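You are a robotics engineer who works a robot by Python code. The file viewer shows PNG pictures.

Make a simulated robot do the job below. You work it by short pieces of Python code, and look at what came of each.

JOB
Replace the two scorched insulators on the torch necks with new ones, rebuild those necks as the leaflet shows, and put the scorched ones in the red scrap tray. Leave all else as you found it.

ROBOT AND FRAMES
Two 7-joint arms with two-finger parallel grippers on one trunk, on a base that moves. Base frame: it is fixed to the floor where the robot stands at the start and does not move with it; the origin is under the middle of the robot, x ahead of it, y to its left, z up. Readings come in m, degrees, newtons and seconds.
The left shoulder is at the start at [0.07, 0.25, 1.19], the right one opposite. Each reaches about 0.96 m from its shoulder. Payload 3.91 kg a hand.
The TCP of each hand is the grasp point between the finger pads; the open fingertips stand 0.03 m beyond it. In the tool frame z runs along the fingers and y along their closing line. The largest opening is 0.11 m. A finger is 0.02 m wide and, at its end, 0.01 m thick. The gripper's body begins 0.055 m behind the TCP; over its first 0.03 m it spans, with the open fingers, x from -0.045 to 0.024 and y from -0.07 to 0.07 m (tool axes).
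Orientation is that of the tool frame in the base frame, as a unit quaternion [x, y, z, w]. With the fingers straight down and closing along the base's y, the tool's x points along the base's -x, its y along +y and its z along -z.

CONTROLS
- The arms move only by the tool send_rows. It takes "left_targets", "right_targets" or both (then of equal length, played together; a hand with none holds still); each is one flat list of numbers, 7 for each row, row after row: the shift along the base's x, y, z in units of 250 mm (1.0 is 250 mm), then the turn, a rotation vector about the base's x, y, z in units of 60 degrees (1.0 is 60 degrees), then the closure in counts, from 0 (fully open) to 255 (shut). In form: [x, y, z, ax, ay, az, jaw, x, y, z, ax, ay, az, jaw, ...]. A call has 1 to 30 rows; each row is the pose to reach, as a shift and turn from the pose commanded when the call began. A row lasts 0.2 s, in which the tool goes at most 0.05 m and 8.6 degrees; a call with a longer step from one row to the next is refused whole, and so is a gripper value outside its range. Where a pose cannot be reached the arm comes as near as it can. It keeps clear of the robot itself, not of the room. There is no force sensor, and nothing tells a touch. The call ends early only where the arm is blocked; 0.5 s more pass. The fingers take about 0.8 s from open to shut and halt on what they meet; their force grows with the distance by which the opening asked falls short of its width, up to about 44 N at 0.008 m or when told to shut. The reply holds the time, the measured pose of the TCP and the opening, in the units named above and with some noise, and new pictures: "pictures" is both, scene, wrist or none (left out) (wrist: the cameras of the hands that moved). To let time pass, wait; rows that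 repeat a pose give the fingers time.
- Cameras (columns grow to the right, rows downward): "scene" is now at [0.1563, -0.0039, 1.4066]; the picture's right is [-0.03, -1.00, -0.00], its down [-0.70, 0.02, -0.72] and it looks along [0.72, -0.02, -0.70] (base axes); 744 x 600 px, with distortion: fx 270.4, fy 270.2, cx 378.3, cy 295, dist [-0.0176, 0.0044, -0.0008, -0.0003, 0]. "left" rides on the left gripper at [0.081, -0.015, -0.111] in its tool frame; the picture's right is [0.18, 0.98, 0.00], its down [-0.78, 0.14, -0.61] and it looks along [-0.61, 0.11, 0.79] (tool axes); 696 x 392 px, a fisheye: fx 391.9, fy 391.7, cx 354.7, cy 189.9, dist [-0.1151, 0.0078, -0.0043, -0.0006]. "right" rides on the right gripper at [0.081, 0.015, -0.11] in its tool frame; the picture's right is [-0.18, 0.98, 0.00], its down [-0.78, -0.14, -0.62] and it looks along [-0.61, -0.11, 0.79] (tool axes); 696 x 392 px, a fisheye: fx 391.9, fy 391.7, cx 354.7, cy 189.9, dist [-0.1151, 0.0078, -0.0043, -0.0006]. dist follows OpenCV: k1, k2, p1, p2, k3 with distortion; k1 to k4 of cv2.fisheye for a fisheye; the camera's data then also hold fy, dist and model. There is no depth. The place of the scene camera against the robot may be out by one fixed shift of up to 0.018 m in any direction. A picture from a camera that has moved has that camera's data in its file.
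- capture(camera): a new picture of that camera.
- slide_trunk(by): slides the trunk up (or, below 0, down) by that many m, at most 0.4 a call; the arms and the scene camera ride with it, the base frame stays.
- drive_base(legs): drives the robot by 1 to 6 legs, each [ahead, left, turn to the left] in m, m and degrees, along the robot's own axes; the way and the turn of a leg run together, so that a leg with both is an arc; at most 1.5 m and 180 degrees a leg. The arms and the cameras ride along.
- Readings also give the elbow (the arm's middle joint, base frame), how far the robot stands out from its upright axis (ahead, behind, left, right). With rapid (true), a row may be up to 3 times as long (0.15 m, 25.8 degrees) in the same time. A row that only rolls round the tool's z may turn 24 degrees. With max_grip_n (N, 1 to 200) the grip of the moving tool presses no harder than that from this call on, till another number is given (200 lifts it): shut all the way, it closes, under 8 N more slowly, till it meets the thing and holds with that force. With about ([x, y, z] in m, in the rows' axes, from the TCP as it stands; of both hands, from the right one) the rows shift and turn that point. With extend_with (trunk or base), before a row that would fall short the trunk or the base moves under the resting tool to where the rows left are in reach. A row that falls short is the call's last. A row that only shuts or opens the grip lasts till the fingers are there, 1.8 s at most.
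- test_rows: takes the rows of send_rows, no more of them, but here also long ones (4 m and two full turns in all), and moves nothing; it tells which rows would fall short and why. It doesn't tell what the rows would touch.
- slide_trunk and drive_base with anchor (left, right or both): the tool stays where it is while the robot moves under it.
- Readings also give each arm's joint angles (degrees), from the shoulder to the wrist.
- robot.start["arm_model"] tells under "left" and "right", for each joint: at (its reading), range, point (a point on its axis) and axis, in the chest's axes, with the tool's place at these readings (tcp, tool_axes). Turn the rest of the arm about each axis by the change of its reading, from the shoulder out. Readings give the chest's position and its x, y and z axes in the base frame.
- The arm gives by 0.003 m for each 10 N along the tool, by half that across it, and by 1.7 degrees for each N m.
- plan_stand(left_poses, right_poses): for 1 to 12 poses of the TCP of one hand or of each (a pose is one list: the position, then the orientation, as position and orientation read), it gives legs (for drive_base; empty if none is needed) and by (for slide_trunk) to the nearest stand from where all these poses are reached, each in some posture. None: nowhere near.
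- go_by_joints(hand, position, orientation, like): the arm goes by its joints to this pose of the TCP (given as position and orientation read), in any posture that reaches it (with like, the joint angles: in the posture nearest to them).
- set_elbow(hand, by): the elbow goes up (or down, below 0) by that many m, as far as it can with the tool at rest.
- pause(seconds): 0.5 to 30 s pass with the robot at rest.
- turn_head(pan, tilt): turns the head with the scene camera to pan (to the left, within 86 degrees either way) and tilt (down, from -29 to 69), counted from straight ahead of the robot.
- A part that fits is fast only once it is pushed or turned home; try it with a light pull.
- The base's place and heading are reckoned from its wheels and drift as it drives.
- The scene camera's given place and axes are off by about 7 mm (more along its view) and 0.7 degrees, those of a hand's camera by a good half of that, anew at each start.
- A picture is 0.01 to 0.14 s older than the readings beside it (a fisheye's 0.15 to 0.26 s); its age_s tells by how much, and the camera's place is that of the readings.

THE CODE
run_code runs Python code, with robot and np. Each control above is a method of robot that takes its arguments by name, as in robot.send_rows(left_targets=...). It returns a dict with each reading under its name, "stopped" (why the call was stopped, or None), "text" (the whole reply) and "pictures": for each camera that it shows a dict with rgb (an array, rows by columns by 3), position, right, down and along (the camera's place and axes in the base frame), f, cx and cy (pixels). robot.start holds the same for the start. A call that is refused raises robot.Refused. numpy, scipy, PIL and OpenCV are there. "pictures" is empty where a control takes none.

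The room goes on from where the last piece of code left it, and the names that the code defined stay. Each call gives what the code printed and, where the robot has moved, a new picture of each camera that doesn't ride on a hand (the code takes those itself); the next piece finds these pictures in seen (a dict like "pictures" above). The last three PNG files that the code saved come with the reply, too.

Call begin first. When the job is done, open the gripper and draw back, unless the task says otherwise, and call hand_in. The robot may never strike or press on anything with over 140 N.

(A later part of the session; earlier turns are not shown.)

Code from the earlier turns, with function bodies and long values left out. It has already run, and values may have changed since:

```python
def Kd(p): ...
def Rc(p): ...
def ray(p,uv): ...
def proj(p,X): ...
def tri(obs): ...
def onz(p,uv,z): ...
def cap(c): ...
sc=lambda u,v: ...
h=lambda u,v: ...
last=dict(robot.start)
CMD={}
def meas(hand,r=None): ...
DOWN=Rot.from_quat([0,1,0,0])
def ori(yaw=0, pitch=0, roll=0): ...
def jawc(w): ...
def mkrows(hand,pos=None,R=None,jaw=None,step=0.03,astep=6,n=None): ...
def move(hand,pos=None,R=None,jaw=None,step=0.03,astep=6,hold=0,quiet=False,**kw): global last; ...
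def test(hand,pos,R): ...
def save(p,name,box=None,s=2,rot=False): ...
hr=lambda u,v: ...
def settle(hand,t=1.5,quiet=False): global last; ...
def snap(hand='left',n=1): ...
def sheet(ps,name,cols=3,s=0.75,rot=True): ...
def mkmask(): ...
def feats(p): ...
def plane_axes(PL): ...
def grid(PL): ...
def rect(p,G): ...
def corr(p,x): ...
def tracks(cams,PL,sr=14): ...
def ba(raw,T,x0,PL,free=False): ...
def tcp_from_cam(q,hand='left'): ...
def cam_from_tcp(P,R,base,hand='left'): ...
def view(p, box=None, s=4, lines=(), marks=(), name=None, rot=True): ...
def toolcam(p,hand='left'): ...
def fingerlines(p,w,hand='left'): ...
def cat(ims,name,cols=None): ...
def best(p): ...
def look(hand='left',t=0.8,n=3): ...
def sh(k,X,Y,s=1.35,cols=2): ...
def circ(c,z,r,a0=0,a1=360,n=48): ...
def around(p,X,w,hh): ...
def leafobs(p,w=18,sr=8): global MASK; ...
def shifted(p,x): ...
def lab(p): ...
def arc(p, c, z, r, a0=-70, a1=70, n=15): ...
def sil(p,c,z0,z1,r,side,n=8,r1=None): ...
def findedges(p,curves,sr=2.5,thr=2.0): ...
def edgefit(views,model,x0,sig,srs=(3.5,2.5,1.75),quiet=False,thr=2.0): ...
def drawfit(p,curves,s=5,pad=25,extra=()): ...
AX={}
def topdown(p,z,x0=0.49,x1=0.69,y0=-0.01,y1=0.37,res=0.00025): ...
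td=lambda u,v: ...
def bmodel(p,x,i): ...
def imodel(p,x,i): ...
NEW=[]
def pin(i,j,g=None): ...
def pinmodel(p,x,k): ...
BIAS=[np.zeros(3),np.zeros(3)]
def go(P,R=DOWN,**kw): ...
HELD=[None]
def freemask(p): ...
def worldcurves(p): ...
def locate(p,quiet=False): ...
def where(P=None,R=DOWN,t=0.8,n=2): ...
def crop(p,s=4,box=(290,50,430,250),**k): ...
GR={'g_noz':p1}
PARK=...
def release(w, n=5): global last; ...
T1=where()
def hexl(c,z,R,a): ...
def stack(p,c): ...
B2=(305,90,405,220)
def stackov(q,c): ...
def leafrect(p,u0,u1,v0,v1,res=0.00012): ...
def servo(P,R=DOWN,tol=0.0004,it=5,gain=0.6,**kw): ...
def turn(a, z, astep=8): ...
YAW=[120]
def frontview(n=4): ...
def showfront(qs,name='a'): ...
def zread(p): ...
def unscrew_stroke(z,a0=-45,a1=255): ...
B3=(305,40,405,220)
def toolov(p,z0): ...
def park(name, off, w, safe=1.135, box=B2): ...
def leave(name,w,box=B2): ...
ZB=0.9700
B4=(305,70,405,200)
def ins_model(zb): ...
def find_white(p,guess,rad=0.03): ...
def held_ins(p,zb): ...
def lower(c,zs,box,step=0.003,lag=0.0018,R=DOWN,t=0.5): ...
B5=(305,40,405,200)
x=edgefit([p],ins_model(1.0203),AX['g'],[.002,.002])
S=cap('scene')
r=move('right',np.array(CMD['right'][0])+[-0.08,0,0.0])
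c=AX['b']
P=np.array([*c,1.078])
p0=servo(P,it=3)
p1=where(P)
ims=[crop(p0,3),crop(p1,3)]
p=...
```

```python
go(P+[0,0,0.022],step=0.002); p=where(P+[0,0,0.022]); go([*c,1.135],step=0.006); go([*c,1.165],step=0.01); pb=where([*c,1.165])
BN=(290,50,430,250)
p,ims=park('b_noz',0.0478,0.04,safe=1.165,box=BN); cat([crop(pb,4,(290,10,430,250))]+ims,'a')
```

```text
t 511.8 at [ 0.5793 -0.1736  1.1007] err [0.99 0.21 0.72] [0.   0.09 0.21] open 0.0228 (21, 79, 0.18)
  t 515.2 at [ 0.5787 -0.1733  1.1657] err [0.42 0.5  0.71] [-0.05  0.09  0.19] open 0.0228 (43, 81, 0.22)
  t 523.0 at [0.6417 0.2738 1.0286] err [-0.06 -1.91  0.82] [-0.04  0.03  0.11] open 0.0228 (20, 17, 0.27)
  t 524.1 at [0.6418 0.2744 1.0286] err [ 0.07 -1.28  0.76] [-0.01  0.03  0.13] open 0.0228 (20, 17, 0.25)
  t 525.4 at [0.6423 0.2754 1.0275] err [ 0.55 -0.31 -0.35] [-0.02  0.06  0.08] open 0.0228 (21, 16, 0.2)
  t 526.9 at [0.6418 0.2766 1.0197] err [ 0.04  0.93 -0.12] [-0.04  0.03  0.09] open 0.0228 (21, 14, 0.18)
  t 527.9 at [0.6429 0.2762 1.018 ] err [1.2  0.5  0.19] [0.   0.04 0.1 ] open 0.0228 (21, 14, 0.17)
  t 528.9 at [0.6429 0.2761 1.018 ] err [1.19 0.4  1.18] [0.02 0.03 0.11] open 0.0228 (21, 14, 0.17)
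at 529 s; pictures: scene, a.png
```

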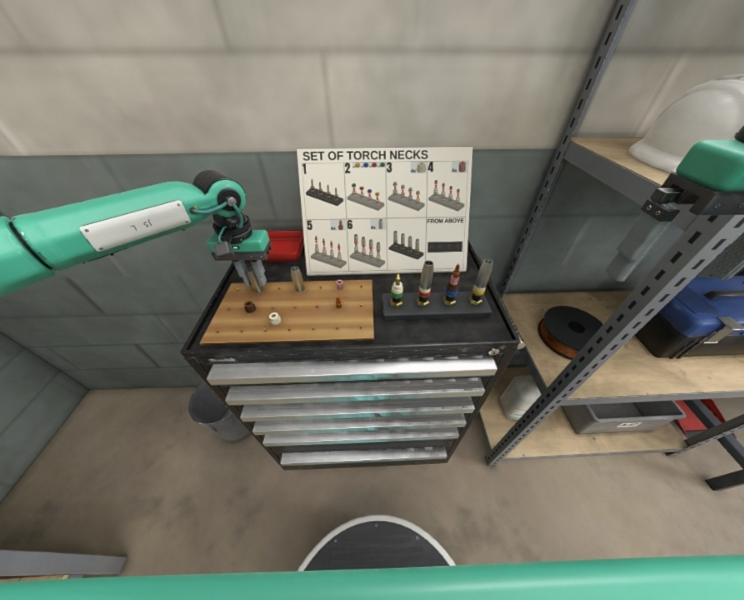

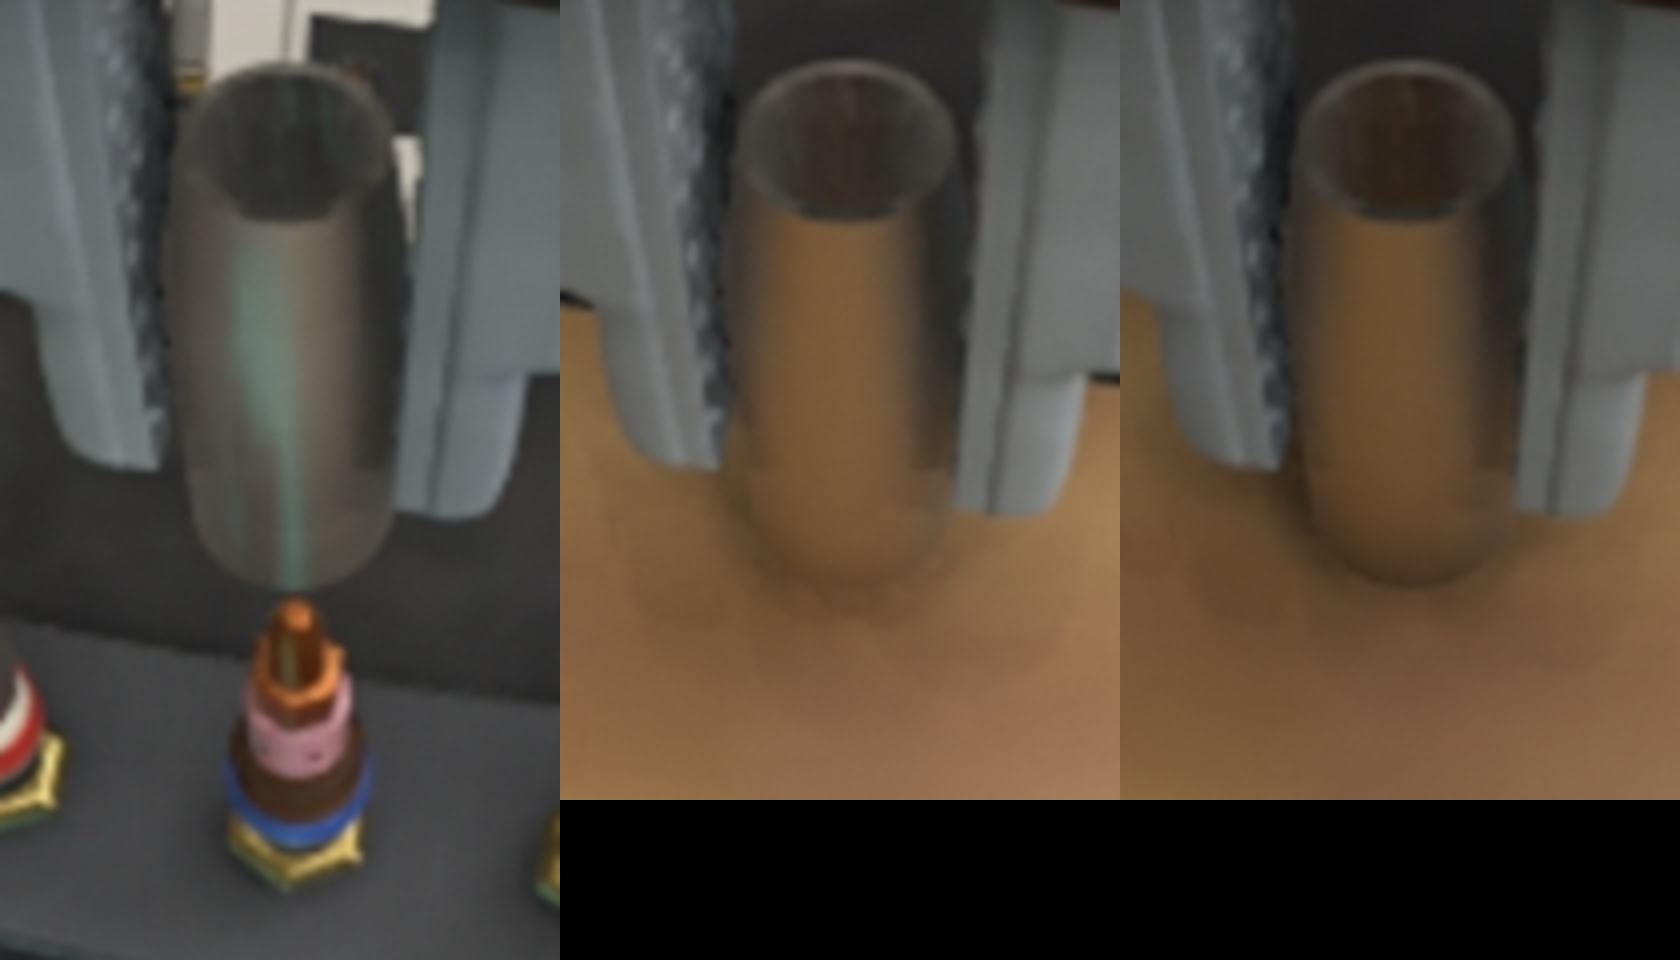

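```python
p,ims=leave('b_noz',0.04); go([*PARK['b_noz'],1.14],step=0.02)
c=AX['b']; go([*c,1.14]); TB0=frontview(); showfront([T1 if False else TB0],'b')
go([c[0]-0.0416,c[1]-0.0105,1.14],ori(0,20)); go([*c,1.135],jaw=jawc(0.026)); z=1.0872
go([*c,1.10],step=0.012); go([*c,z],step=0.005); p0=servo([*c,z],it=3); YAW[0]=0
rows=[]
for a in np.linspace(0,255,18)[1:]: rows+=[0,0,0,0,0,a/60,CMD['left'][2]]
print(robot.test_rows(left_targets=rows)['text'])
cat([ims[1],crop(p0,4,B2)],'a')
```

```text
t 531.0 at [0.6425 0.2759 1.0167] err [ 0.76  0.19 -0.12] [0.05 0.01 0.06] open 0.0396 (21, 14, 0.12)
  t 532.7 at [0.6415 0.2773 1.0625] err [-0.19  1.58  0.67] [0.04 0.   0.16] open 0.0396 (31, 21, 0.36)
  t 547.3 at [ 0.5788 -0.1709  1.0867] err [ 0.49  2.9  -0.46] [ 0.25 -0.01  0.23] open 0.0258 (19, 80, 0.25)
  t 548.6 at [ 0.5779 -0.173   1.0875] err [-0.44  0.83  0.3 ] [ 0.26 -0.05  0.21] open 0.0258 (19, 80, 0.24)
  t 549.8 at [ 0.5784 -0.1732  1.0875] err [0.11 0.62 0.35] [ 0.23 -0.05  0.19] open 0.0258 (21, 77, 0.19)
every row is in reach
at 550 s; pictures: scene, b.png, a.png
```

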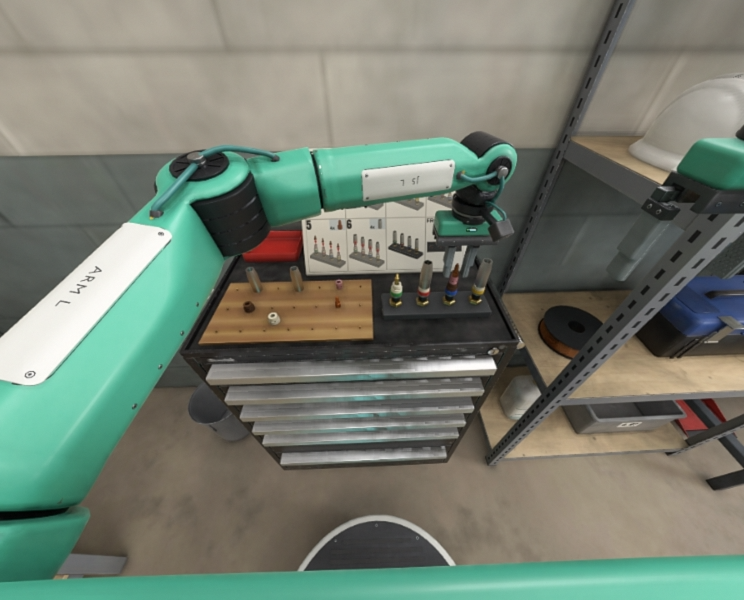

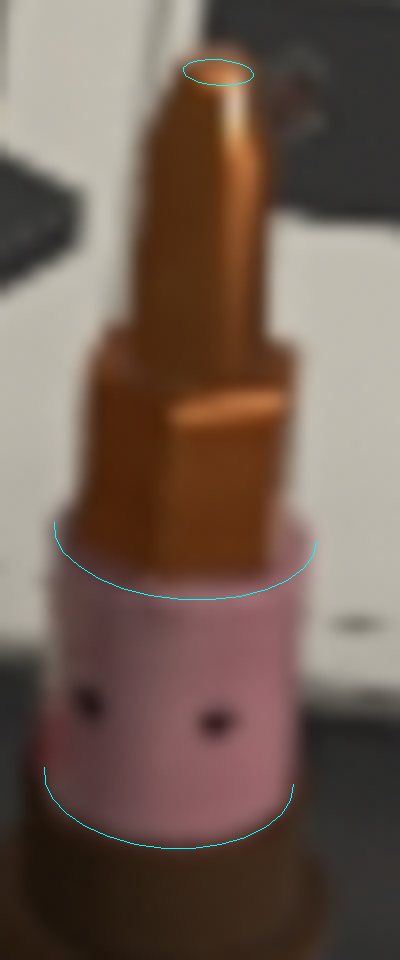

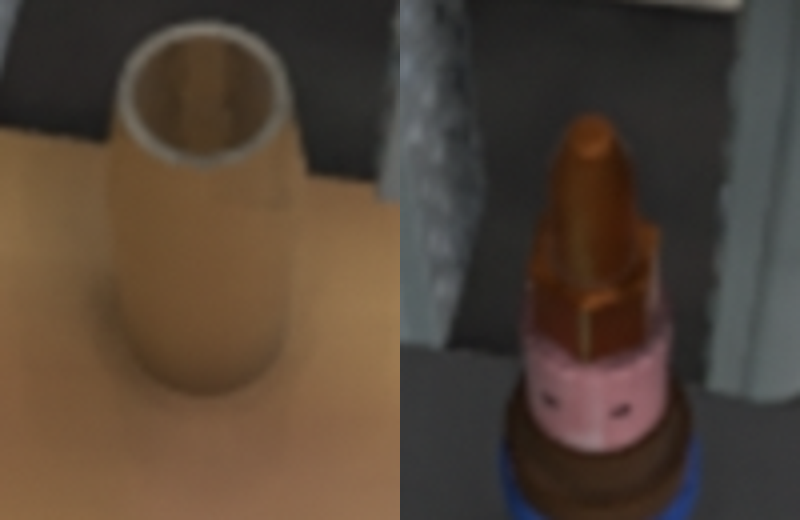

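```python
p0=servo([*c,z],it=2)
move('left',jaw=255,max_grip_n=200,quiet=True,hold=1); HELD[0]=(0.007,0.032)
p=where([*c,z]); ims=[crop(p,4,B2)]
for a in (15,40,140,255):
    turn(a,z+0.001,astep=4 if a<50 else 8); p=where([*c,z+0.001],ori(a),t=0.5); ims.append(crop(p,4,B2))
cat(ims,'a'); print(last['left_joint angles'])
```

```text
t 550.8 at [ 0.5784 -0.1732  1.0876] err [0.12 0.64 0.37] [ 0.23 -0.05  0.2 ] open 0.0258 (21, 78, 0.19)
  t 552.1 at [ 0.5788 -0.1731  1.0865] err [ 0.48  0.72 -0.72] [-0.21  0.01 -0.29] open 0.0258 (21, 78, 0.22)
  t 553.7 at [ 0.5792 -0.1735  1.0866] err [ 0.85  0.27 -0.64] [-0.14  0.07 -0.26] open 0.0127 (21, 78, 0.22)
  t 555.4 at [ 0.579  -0.1733  1.0868] err [ 0.71  0.54 -1.4 ] [-0.22 -0.03  0.23] open 0.0127 (0, 78, 0.25)
  t 558.3 at [ 0.5785 -0.1734  1.0869] err [ 0.17  0.39 -1.32] [ 0.03 -0.2  -0.04] open 0.0127 (9, 37, 0.27)
  t 562.1 at [ 0.5779 -0.1737  1.0874] err [-0.35  0.13 -0.75] [ 0.33  0.48 -0.23] open 0.0127 (6, 82, 0.16)
  t 566.3 at [ 0.5783 -0.1743  1.087 ] err [-0.01 -0.45 -1.2 ] [-0.25  0.16 -0.15] open 0.0127 (10, 12, 0.23)
[115.7, -10.7, -113.7, 67.4, -54.5, 75.9, 143.0]
at 566 s; pictures: scene, a.png
```

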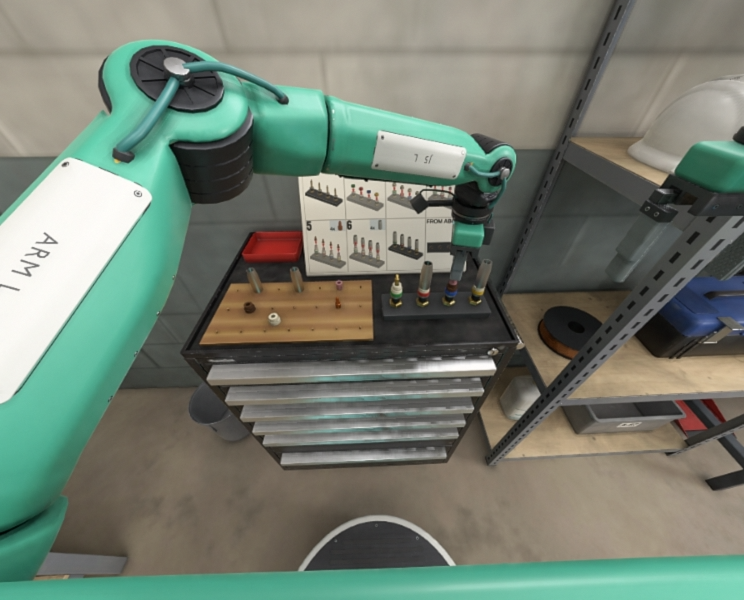

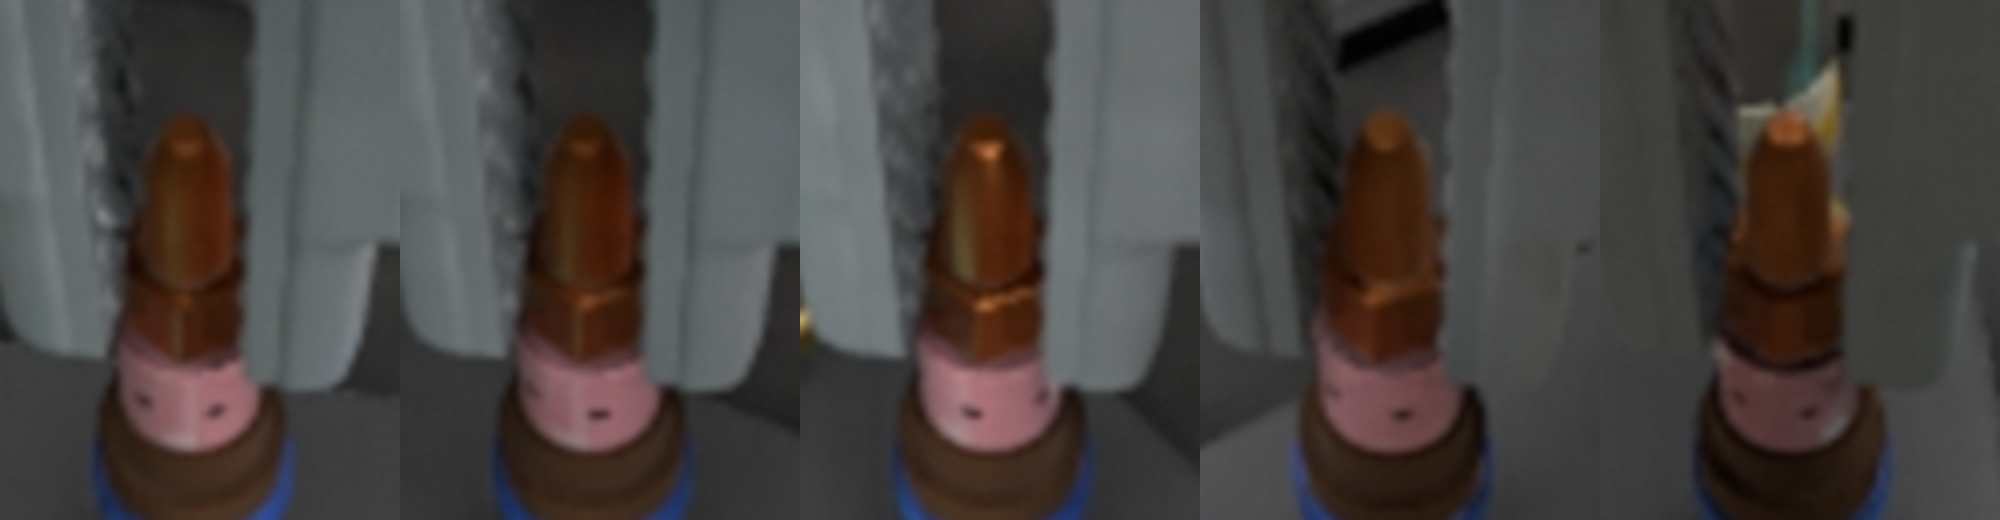

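```python
allims=[]; z=1.0875
for s in range(5):
    go([*c,z+0.0005],ori(255),step=0.003); settle('left',0.5,True); release(0.026,3)
    z+=0.0006
    free,p,ims=unscrew_stroke(z); print('stroke',s,free); allims+=[i.resize((300,390)) for i in ims]
    if free: break
cat(allims,'a',4)
```

```text
t 578.9 at [ 0.5793 -0.1735  1.0871] err [ 1.03  0.3  -1.04] [-0.22  0.08 -0.28] open 0.0259 (39, 40, 0.3)
  t 583.5 at [ 0.5785 -0.1736  1.0878] err [ 0.23  0.19 -3.34] [ 0.31  0.11 -0.17] open 0.0121 (13, 23, 0.15)
  t 587.3 at [ 0.5778 -0.1736  1.0879] err [-0.55  0.18 -3.21] [ 0.19  0.27 -0.37] open 0.012 (0, 72, 0.25)
  t 591.2 at [ 0.5783 -0.1743  1.0879] err [-0.04 -0.51 -3.22] [-0.06  0.2   0.08] open 0.012 (10, 11, 0.22)
  t 592.3 at [ 0.5784 -0.1743  1.088 ] err [ 0.1  -0.48 -6.12] [0.01 0.36 0.02] open 0.012 (10, 12, 0.22)
stroke 0 False
  t 604.6 at [ 0.5796 -0.1738  1.0882] err [ 1.32 -0.02 -0.48] [ 0.05 -0.21  0.23] open 0.0259 (40, 45, 0.25)
  t 609.2 at [ 0.5787 -0.1733  1.0891] err [ 0.41  0.53 -2.57] [0.12 0.06 0.16] open 0.0124 (15, 21, 0.13)
  t 612.9 at [ 0.5775 -0.1736  1.0892] err [-0.79  0.17 -2.53] [0.2  0.37 0.01] open 0.0125 (0, 71, 0.27)
  t 616.6 at [ 0.5781 -0.1743  1.0891] err [-0.21 -0.53 -2.55] [-0.26 -0.02 -0.13] open 0.0124 (11, 12, 0.17)
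  t 617.6 at [ 0.5782 -0.1743  1.0893] err [-0.12 -0.53 -5.43] [-0.12  0.16 -0.21] open 0.0122 (10, 12, 0.16)
stroke 1 False
  t 630.4 at [ 0.58   -0.1733  1.0886] err [ 1.71  0.45 -0.73] [-0.13  0.27 -0.03] open 0.0261 (40, 41, 0.27)
  t 635.0 at [ 0.5783 -0.1739  1.0893] err [ 0.02 -0.14 -2.99] [0.18 0.17 0.08] open 0.0127 (15, 23, 0.21)
  t 638.7 at [ 0.5782 -0.1739  1.0894] err [-0.07 -0.08 -2.86] [0.15 0.3  0.04] open 0.0127 (0, 70, 0.28)
  t 642.6 at [ 0.5784 -0.1739  1.0893] err [ 0.11 -0.15 -2.95] [ 0.04  0.23 -0.07] open 0.0127 (10, 11, 0.29)
  t 643.6 at [ 0.5784 -0.174   1.0893] err [ 0.12 -0.17 -5.97] [ 0.04  0.25 -0.07] open 0.0127 (10, 11, 0.14)
stroke 2 False
  t 656.0 at [ 0.5792 -0.174   1.0891] err [ 0.87 -0.17 -0.82] [ 0.01  0.21 -0.13] open 0.0258 (40, 40, 0.28)
  t 660.6 at [ 0.5786 -0.1735  1.09  ] err [ 0.32  0.26 -2.88] [ 0.21  0.19 -0.1 ] open 0.0122 (14, 22, 0.13)
  t 664.4 at [ 0.578  -0.1737  1.0901] err [-0.27  0.05 -2.82] [0.16 0.31 0.11] open 0.0121 (0, 72, 0.32)
  t 668.3 at [ 0.5783 -0.1739  1.0916] err [ 0.03 -0.11 -1.25] [-0.2  -0.17 -0.14] open 0.0121 (11, 10, 0.22)
  t 669.7 at [ 0.579  -0.1737  1.0954] err [ 0.66  0.08 -0.49] [-0.11  0.03 -0.13] open 0.0121 (11, 11, 0.47)
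stroke 3 True
at 670 s; pictures: scene, a.png
```

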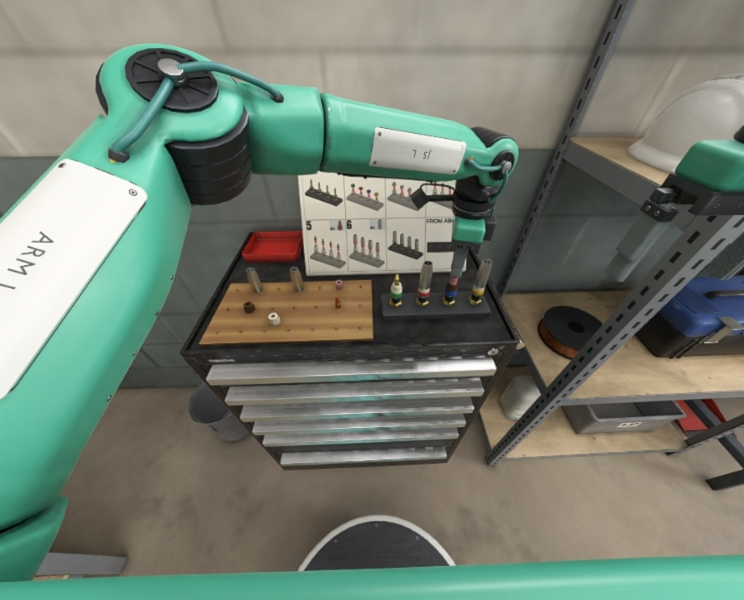

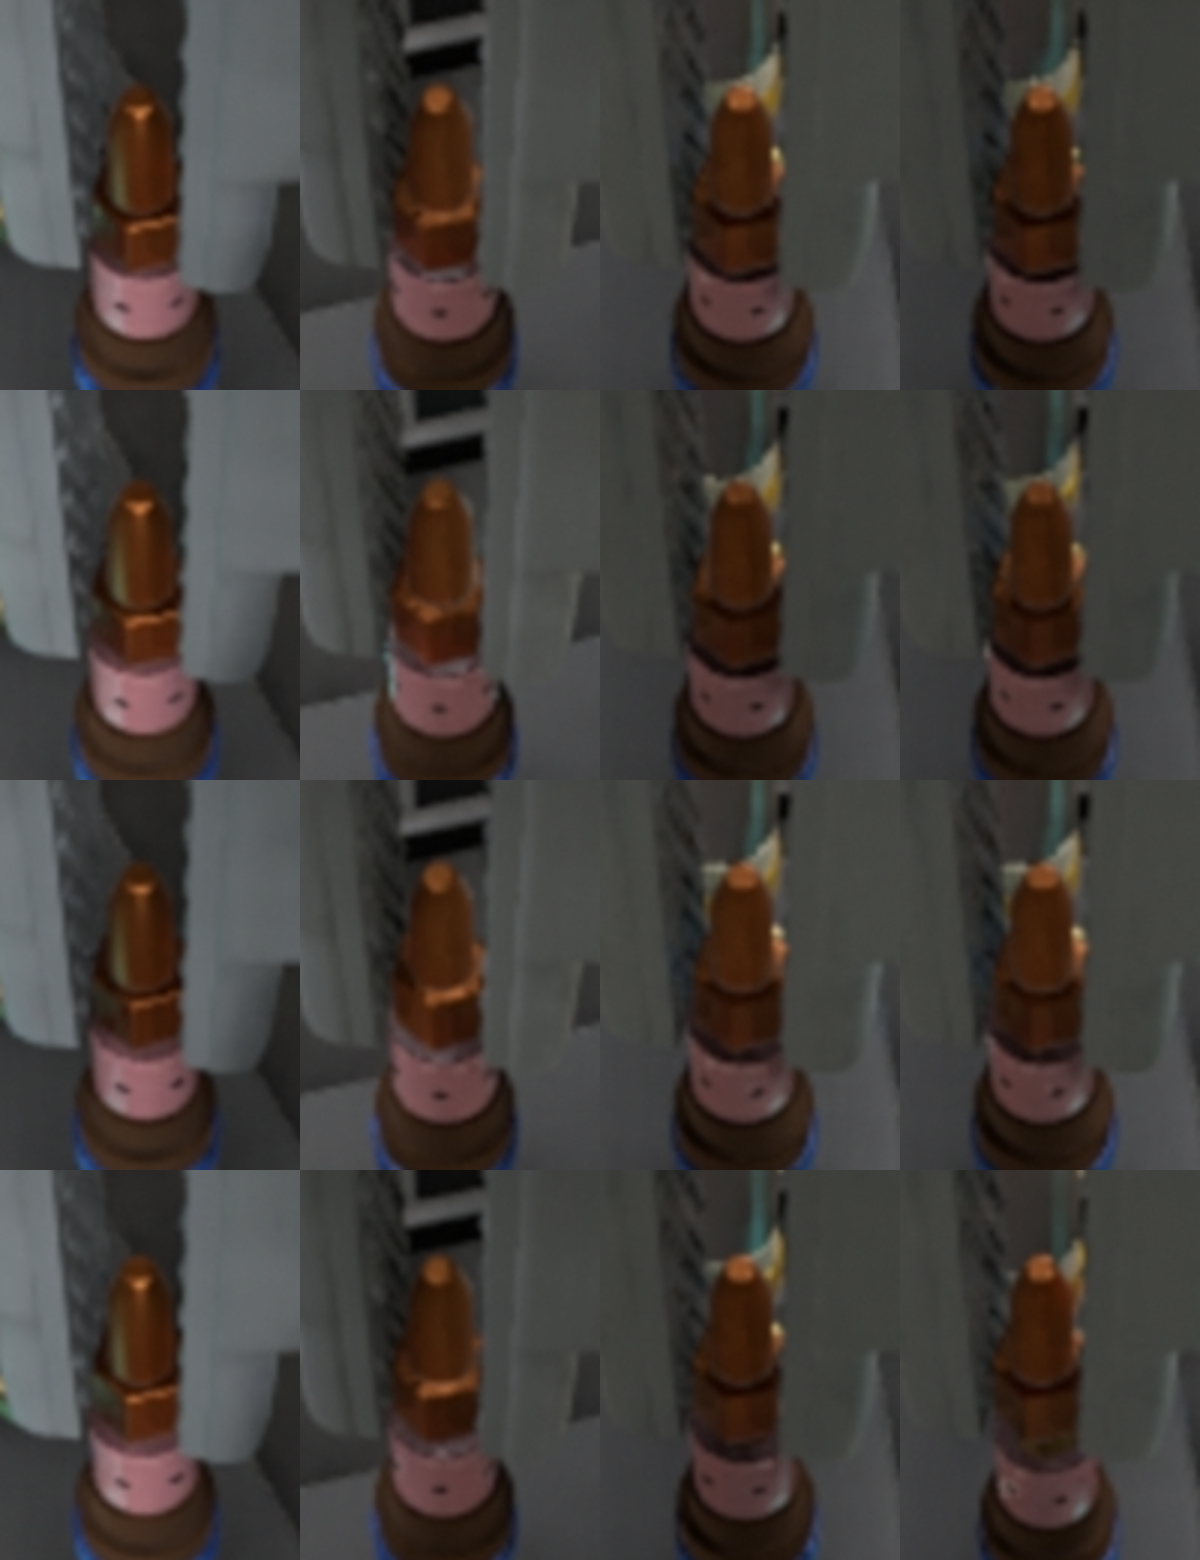

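```python
go([*c,1.105],ori(255),step=0.003); go([*c,1.14],ori(255),step=0.01); turn(0,1.14); pb=where([*c,1.14],n=3)
p,ims=park('b_tip',0.0305,0.028,safe=1.14); cat([crop(pb,4,B3,lines=toolov(pb,0.031))]+ims,'a'); save(p,'b',rot=True)
```

```text
t 680.9 at [ 0.5793 -0.174   1.1391] err [ 0.95 -0.15 -0.89] [-0.14  0.29  0.04] open 0.0121 (39, 78, 0.19)
  t 686.7 at [0.515  0.0729 1.0106] err [-0.19 -1.41  0.12] [-0.29  0.05  0.08] open 0.0121 (2, 43, 0.14)
  t 688.0 at [0.5153 0.0739 1.0107] err [ 0.14 -0.38  0.18] [-0.27 -0.01  0.06] open 0.0121 (2, 43, 0.17)
  t 689.4 at [0.5153 0.0739 1.0023] err [ 0.09 -0.42 -0.24] [-0.29 -0.01  0.1 ] open 0.0121 (2, 38, 0.18)
  t 690.5 at [0.5154 0.0739 1.001 ] err [ 0.26 -0.36  0.55] [-0.28 -0.04  0.07] open 0.0121 (2, 38, 0.14)
  t 691.4 at [0.5154 0.0739 1.001 ] err [ 0.26 -0.39  1.48] [-0.27 -0.09  0.07] open 0.0121 (2, 38, 0.15)
at 691 s; pictures: scene, a.png, b.png
```

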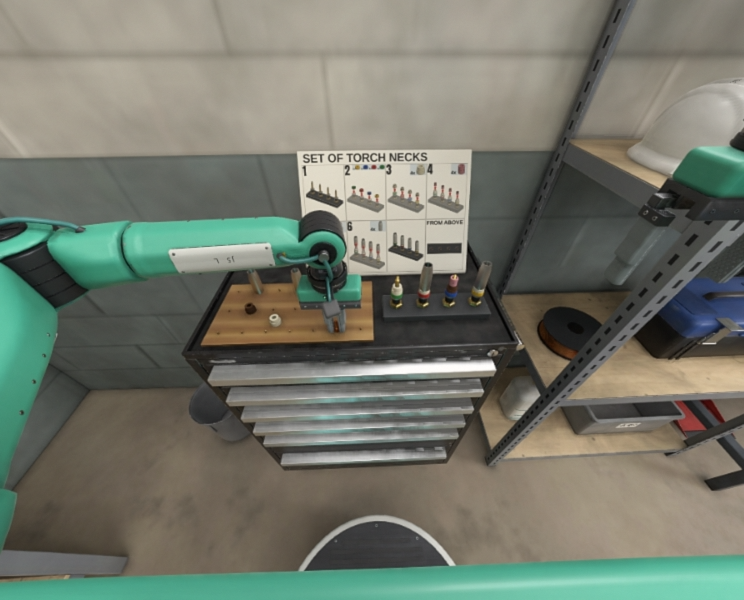

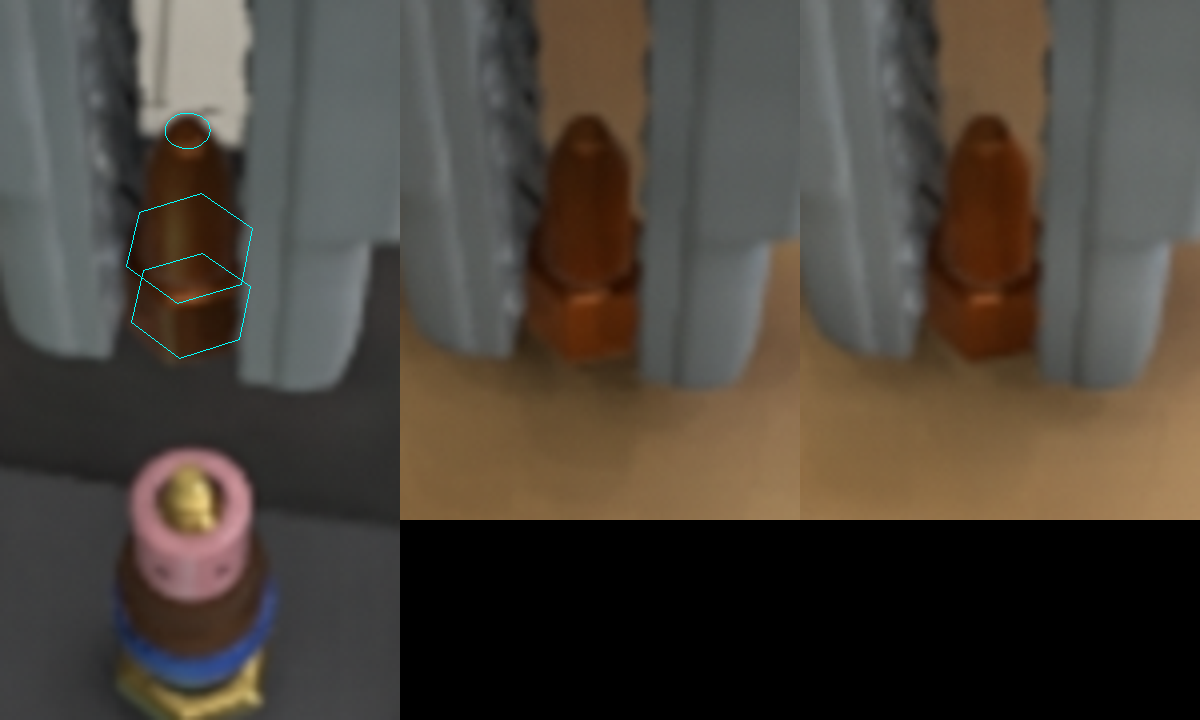

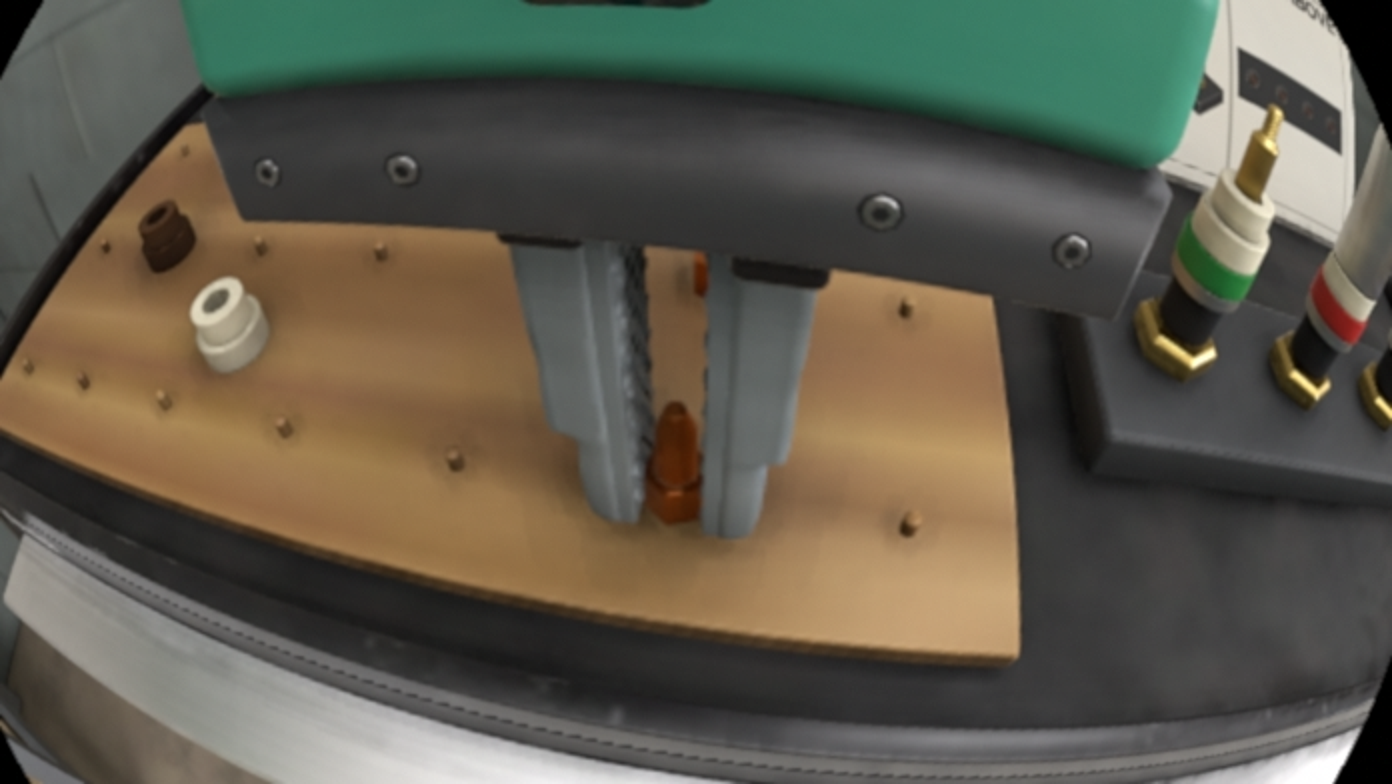

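```python
go([*PARK['b_tip'],1.0007],step=0.002); p,ims=leave('b_tip',0.028)
PARK['b_dif']=pin(1,3)
c=AX['b']; P=np.array([*c,1.0715])
go([*PARK['b_tip'],1.14],step=0.025); go([*c,1.14],jaw=jawc(0.032)); go([*c,1.10],step=0.015); servo([*c,1.10],it=2,tol=0.001); go(P,step=0.006); p0=servo(P,it=3,tol=0.0005)
move('left',jaw=255,max_grip_n=20,quiet=True); HELD[0]=(0.009,0.034)
p1=where(P); GR['b_dif']=p1
ims+=[crop(p1,4,B2)]
go(P+[0,0,0.006],step=0.002); p=where(P+[0,0,0.006]); assert p['tcp'][2]>P[2]+0.0035
go([*c,1.102],step=0.004); go([*c,1.14],step=0.012); pb=where([*c,1.14],n=3); ims.append(crop(pb,3,B3))
p,i2=park('b_dif',p1['tcp'][2]-1.038,0.032,safe=1.14); cat(ims+i2,'a',3)
```

```text
t 694.2 at [0.5157 0.0739 1.0001] err [ 0.53 -0.44 -0.59] [-0.04  0.    0.06] open 0.0281 (2, 37, 0.17)
  t 696.0 at [0.5153 0.0741 1.0461] err [ 0.12 -0.24  0.43] [-0.    0.04  0.07] open 0.0281 (2, 56, 0.19)
  t 701.7 at [ 0.5769 -0.1726  1.1   ] err [-1.42  1.2   0.04] [0.09 0.12 0.02] open 0.0317 (18, 76, 0.17)
  t 703.0 at [ 0.5781 -0.1738  1.0994] err [-0.17 -0.   -0.58] [0.04 0.14 0.03] open 0.0317 (21, 81, 0.21)
  t 705.4 at [ 0.5789 -0.1746  1.0716] err [ 0.57 -0.81  0.12] [0.07 0.11 0.01] open 0.0317 (20, 79, 0.2)
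  t 706.8 at [ 0.5792 -0.1735  1.0712] err [ 0.93  0.34 -0.29] [0.08 0.14 0.01] open 0.0317 (21, 81, 0.18)
  t 708.1 at [ 0.5785 -0.1736  1.0711] err [ 0.18  0.25 -0.38] [0.08 0.14 0.01] open 0.0317 (20, 80, 0.2)
  t 710.5 at [ 0.578  -0.1737  1.0717] err [-0.29  0.06  0.19] [0.   0.08 0.  ] open 0.015 (20, 76, 0.23)
  t 712.2 at [ 0.5786 -0.174   1.0764] err [ 0.32 -0.18 -1.08] [ 0.01  0.05 -0.01] open 0.0147 (20, 78, 0.24)
  t 716.2 at [ 0.5795 -0.174   1.139 ] err [ 1.15 -0.19 -1.04] [0.02 0.11 0.04] open 0.0147 (41, 79, 0.22)
  t 722.9 at [0.5776 0.1732 1.0129] err [-0.9  -1.75 -0.83] [-0.13 -0.09 -0.04] open 0.0147 (9, 22, 0.11)
  t 724.2 at [0.5786 0.1748 1.0141] err [ 0.17 -0.22  0.37] [-0.16 -0.07 -0.06] open 0.0147 (10, 21, 0.1)
  t 725.6 at [0.5789 0.1753 1.0061] err [0.45 0.3  0.39] [-0.14 -0.08 -0.04] open 0.0147 (11, 21, 0.08)
  t 726.6 at [0.579  0.1758 1.0043] err [0.57 0.84 0.6 ] [-0.17 -0.04 -0.06] open 0.0147 (10, 21, 0.07)
  t 727.4 at [0.579  0.1758 1.0043] err [0.56 0.84 1.63] [-0.17 -0.04 -0.06] open 0.0147 (10, 21, 0.07)
at 727 s; pictures: scene, a.png
```

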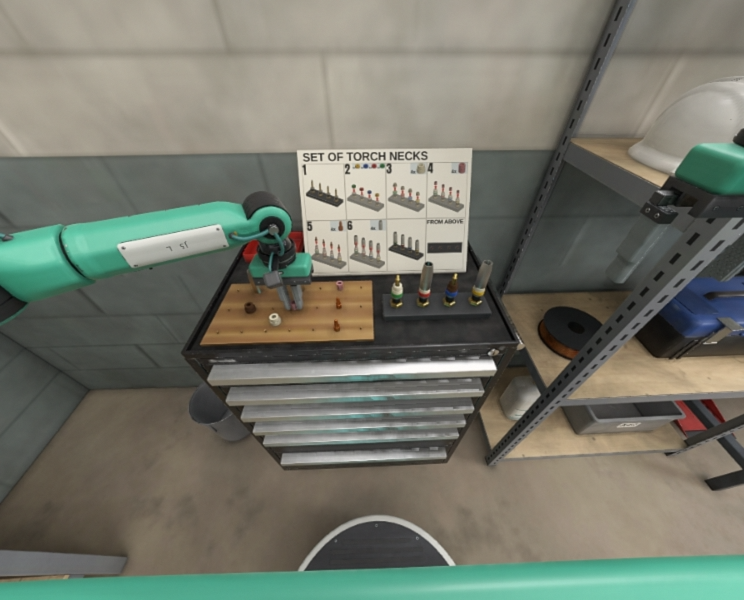

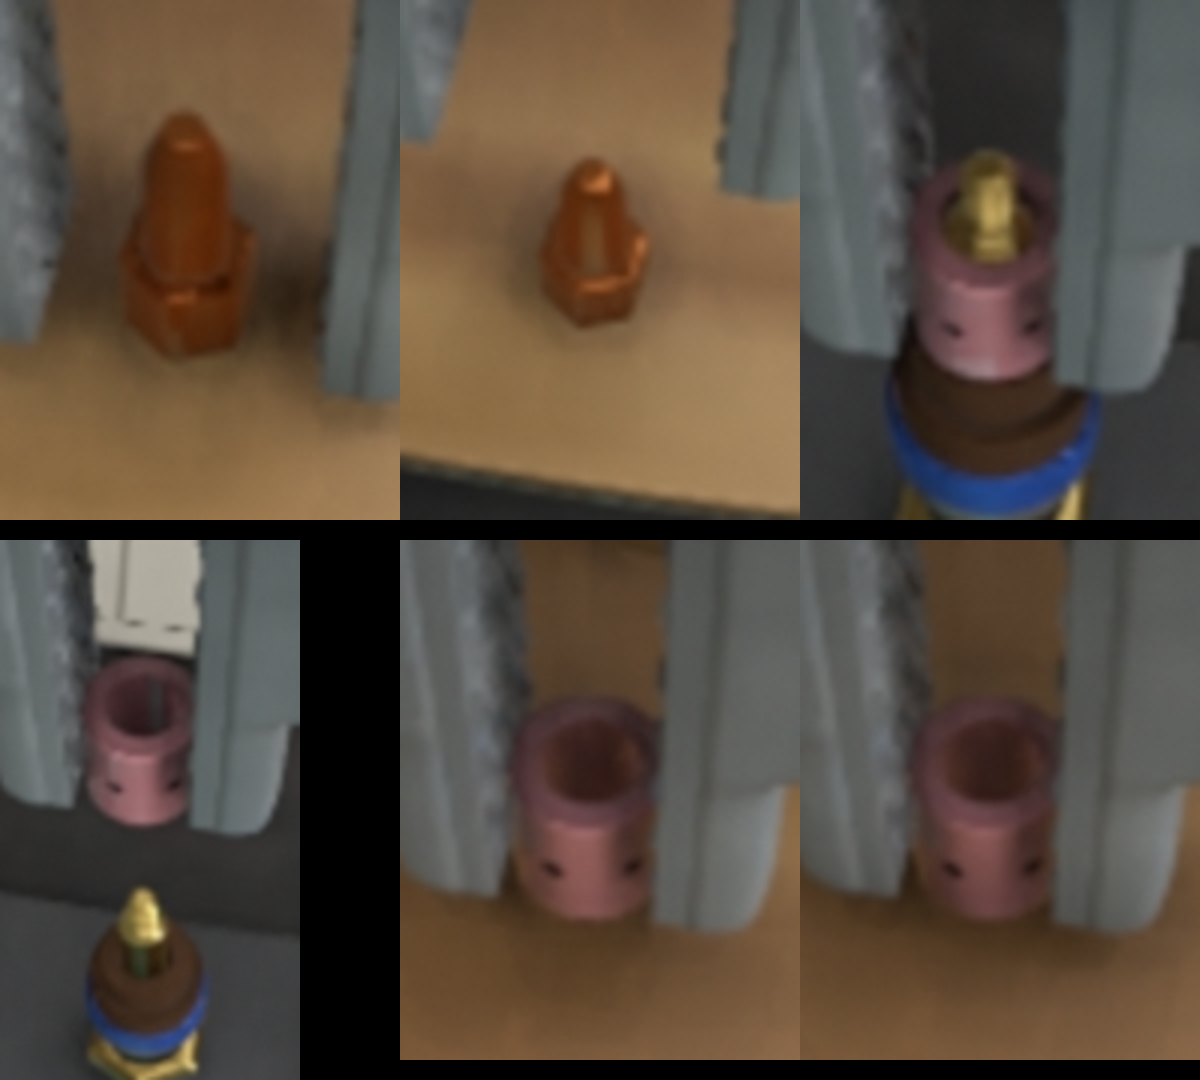

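```python
go([*PARK['b_dif'],1.0037],step=0.002); p,ims=leave('b_dif',0.032)
c=AX['b']; P=np.array([*c,1.0605])
go([*PARK['b_dif'],1.14],step=0.025); go([*c,1.14],jaw=jawc(0.032)); go([*c,1.10],step=0.015); servo([*c,1.10],it=2,tol=0.001); go(P,step=0.006); p0=servo(P,it=3,tol=0.0005)
move('left',jaw=255,max_grip_n=25,quiet=True); HELD[0]=(0.012,0.041)
p1=where(P); GR['b_old']=p1
ims+=[crop(p1,4,B4)]
go(P+[0,0,0.006],step=0.002); p=where(P+[0,0,0.006]); assert p['tcp'][2]>P[2]+0.0035
go([*c,1.110],step=0.004); go([*c,1.145],step=0.012); pb=where([*c,1.145],n=3); ims.append(crop(pb,3,(305,20,405,200)))
p,i2=park('b_old',p1['tcp'][2]-1.0205,0.034,safe=1.145,box=B4); cat(ims+i2,'a',3)
```

```text
t 729.8 at [0.5788 0.1749 1.0052] err [ 0.32 -0.11  1.46] [ 0.01  0.11 -0.07] open 0.0317 (9, 21, 0.1)
  t 731.7 at [0.5782 0.1754 1.0499] err [-0.25  0.41  1.16] [-0.01  0.13 -0.05] open 0.0317 (14, 31, 0.08)
  t 738.0 at [ 0.5796 -0.1719  1.0985] err [ 1.28  1.89 -1.53] [-0.12 -0.04 -0.14] open 0.0317 (22, 78, 0.19)
  t 739.4 at [ 0.5784 -0.1736  1.0999] err [ 0.12  0.19 -0.08] [-0.14 -0.05 -0.15] open 0.0317 (22, 81, 0.21)
  t 742.2 at [ 0.5792 -0.1732  1.0618] err [0.87 0.6  1.29] [-0.13 -0.04 -0.16] open 0.0317 (19, 78, 0.23)
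  t 743.5 at [ 0.5784 -0.1743  1.0607] err [ 0.14 -0.49  0.2 ] [-0.13 -0.   -0.16] open 0.0317 (18, 75, 0.2)
  t 745.6 at [ 0.5782 -0.1741  1.0606] err [-0.1  -0.33  0.1 ] [ 0.19 -0.27 -0.17] open 0.0175 (20, 65, 0.18)
  t 747.3 at [ 0.5779 -0.1741  1.0674] err [-0.43 -0.35  0.93] [ 0.14 -0.3  -0.19] open 0.0175 (19, 70, 0.22)
  t 751.6 at [ 0.5785 -0.1738  1.1456] err [0.21 0.01 0.61] [-0.17 -0.06 -0.14] open 0.0175 (41, 79, 0.16)
  t 759.5 at [0.5757 0.3235 1.0205] err [-0.62 -1.22  0.44] [-0.24 -0.22 -0.23] open 0.0175 (17, 9, 0.13)
  t 760.8 at [0.5758 0.3244 1.0207] err [-0.58 -0.31  0.65] [-0.24 -0.19 -0.24] open 0.0175 (17, 10, 0.14)
  t 762.2 at [0.5766 0.3242 1.0126] err [ 0.19 -0.5   0.48] [-0.23 -0.24 -0.26] open 0.0175 (15, 9, 0.15)
  t 763.4 at [0.5766 0.324  1.011 ] err [ 0.24 -0.66  0.92] [-0.23 -0.16 -0.24] open 0.0175 (13, 9, 0.17)
  t 764.3 at [0.5752 0.3241 1.0101] err [-1.16 -0.58  1.02] [-0.24 -0.22 -0.2 ] open 0.0175 (12, 9, 0.16)
  t 765.2 at [0.5753 0.3241 1.0101] err [-1.08 -0.63  2.04] [-0.16 -0.21 -0.2 ] open 0.0175 (12, 9, 0.2)
at 765 s; pictures: scene, a.png
```

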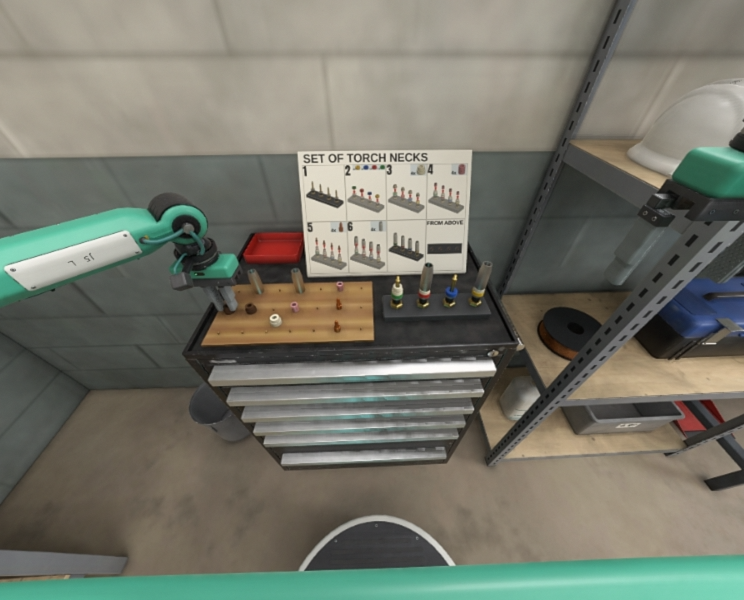

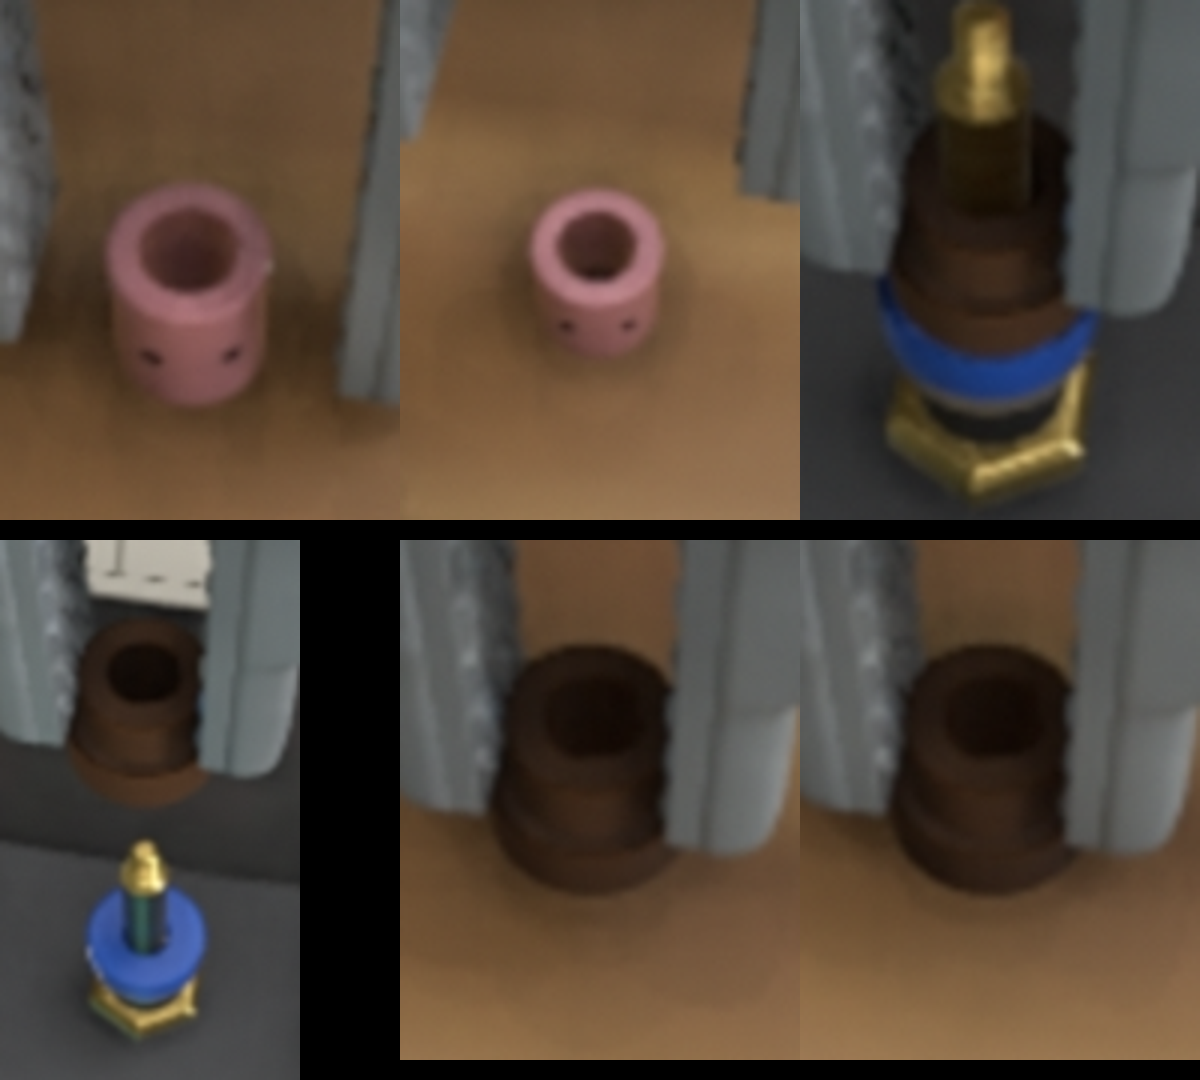

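```python
p,ims=leave('b_old',0.034,B4)
g=NEW[1][:2]
go([*PARK['b_old'],1.08],step=0.02); go([*g,1.08]); go([*g,1.05],step=0.02); q=where(n=3)
g2=find_white(q,g); x=edgefit([q],ins_model(ZB),g2,[.003,.003]); N2=x; save(q,'b',rot=True)
assert np.linalg.norm(N2-g)<0.003
P=np.array([*N2,1.010])
go([*N2,1.03],step=0.01); q=where(); x=edgefit([q],ins_model(ZB),N2,[.003,.003]); assert np.linalg.norm(x-N2)<0.002
P[:2]=x; go(P,step=0.006); p0=servo(P,it=3,tol=0.0005); x=edgefit([p0],ins_model(ZB),x,[.003,.003])
move('left',jaw=255,max_grip_n=25,quiet=True); HELD[0]=(0.012,0.041)
p1=where(P); zb=p1['tcp'][2]-ZB
x1,im1=held_ins(p1,zb)
go(P+[0,0,0.03],step=0.008); go([*P[:2],1.145],step=0.02); p2=where([*P[:2],1.145])
x2_,im2=held_ins(p2,zb); print(zb)
cat(ims+[crop(p0,4,B4),im1,im2],'a')
```

```text
t 767.7 at [0.5756 0.3235 1.0094] err [-0.73 -1.19  1.26] [-0.1  -0.29 -0.24] open 0.0341 (12, 10, 0.08)
  t 769.4 at [0.5758 0.3234 1.0526] err [-0.58 -1.28 -0.46] [-0.14 -0.32 -0.24] open 0.0341 (22, 19, 0.12)
  fit [539.01, 208.84] n 82 med 0.17
  fit [538.72, 208.96] n 80 med 0.23
  t 777.9 at [0.5382 0.2083 1.0103] err [-0.48 -0.67  0.26] [-0.08 -0.26 -0.18] open 0.0341 (10, 20, 0.09)
  t 779.2 at [0.5394 0.2077 1.0106] err [ 0.65 -1.24  0.55] [-0.05 -0.27 -0.18] open 0.0341 (11, 20, 0.1)
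  t 780.6 at [0.5395 0.2095 1.01  ] err [0.77 0.53 0.04] [-0.02  0.12  0.12] open 0.0341 (10, 20, 0.11)
  fit [538.95, 208.99] n 81 med 0.23
  t 782.8 at [0.5399 0.2093 1.0101] err [1.13 0.36 0.09] [0.11 0.1  0.1 ] open 0.0171 (10, 20, 0.09)
  fit [0.45, -0.08, -0.27, 0.11] n 53 med 0.12
  t 787.2 at [0.537  0.2095 1.1455] err [-1.7   0.54  0.51] [0.1  0.11 0.11] open 0.0171 (44, 47, 0.1)
  fit [0.35, 0.16, -0.09, -0.07] n 59 med 0.19
0.040086130324440195
at 787 s; pictures: scene, b.png, a.png
```

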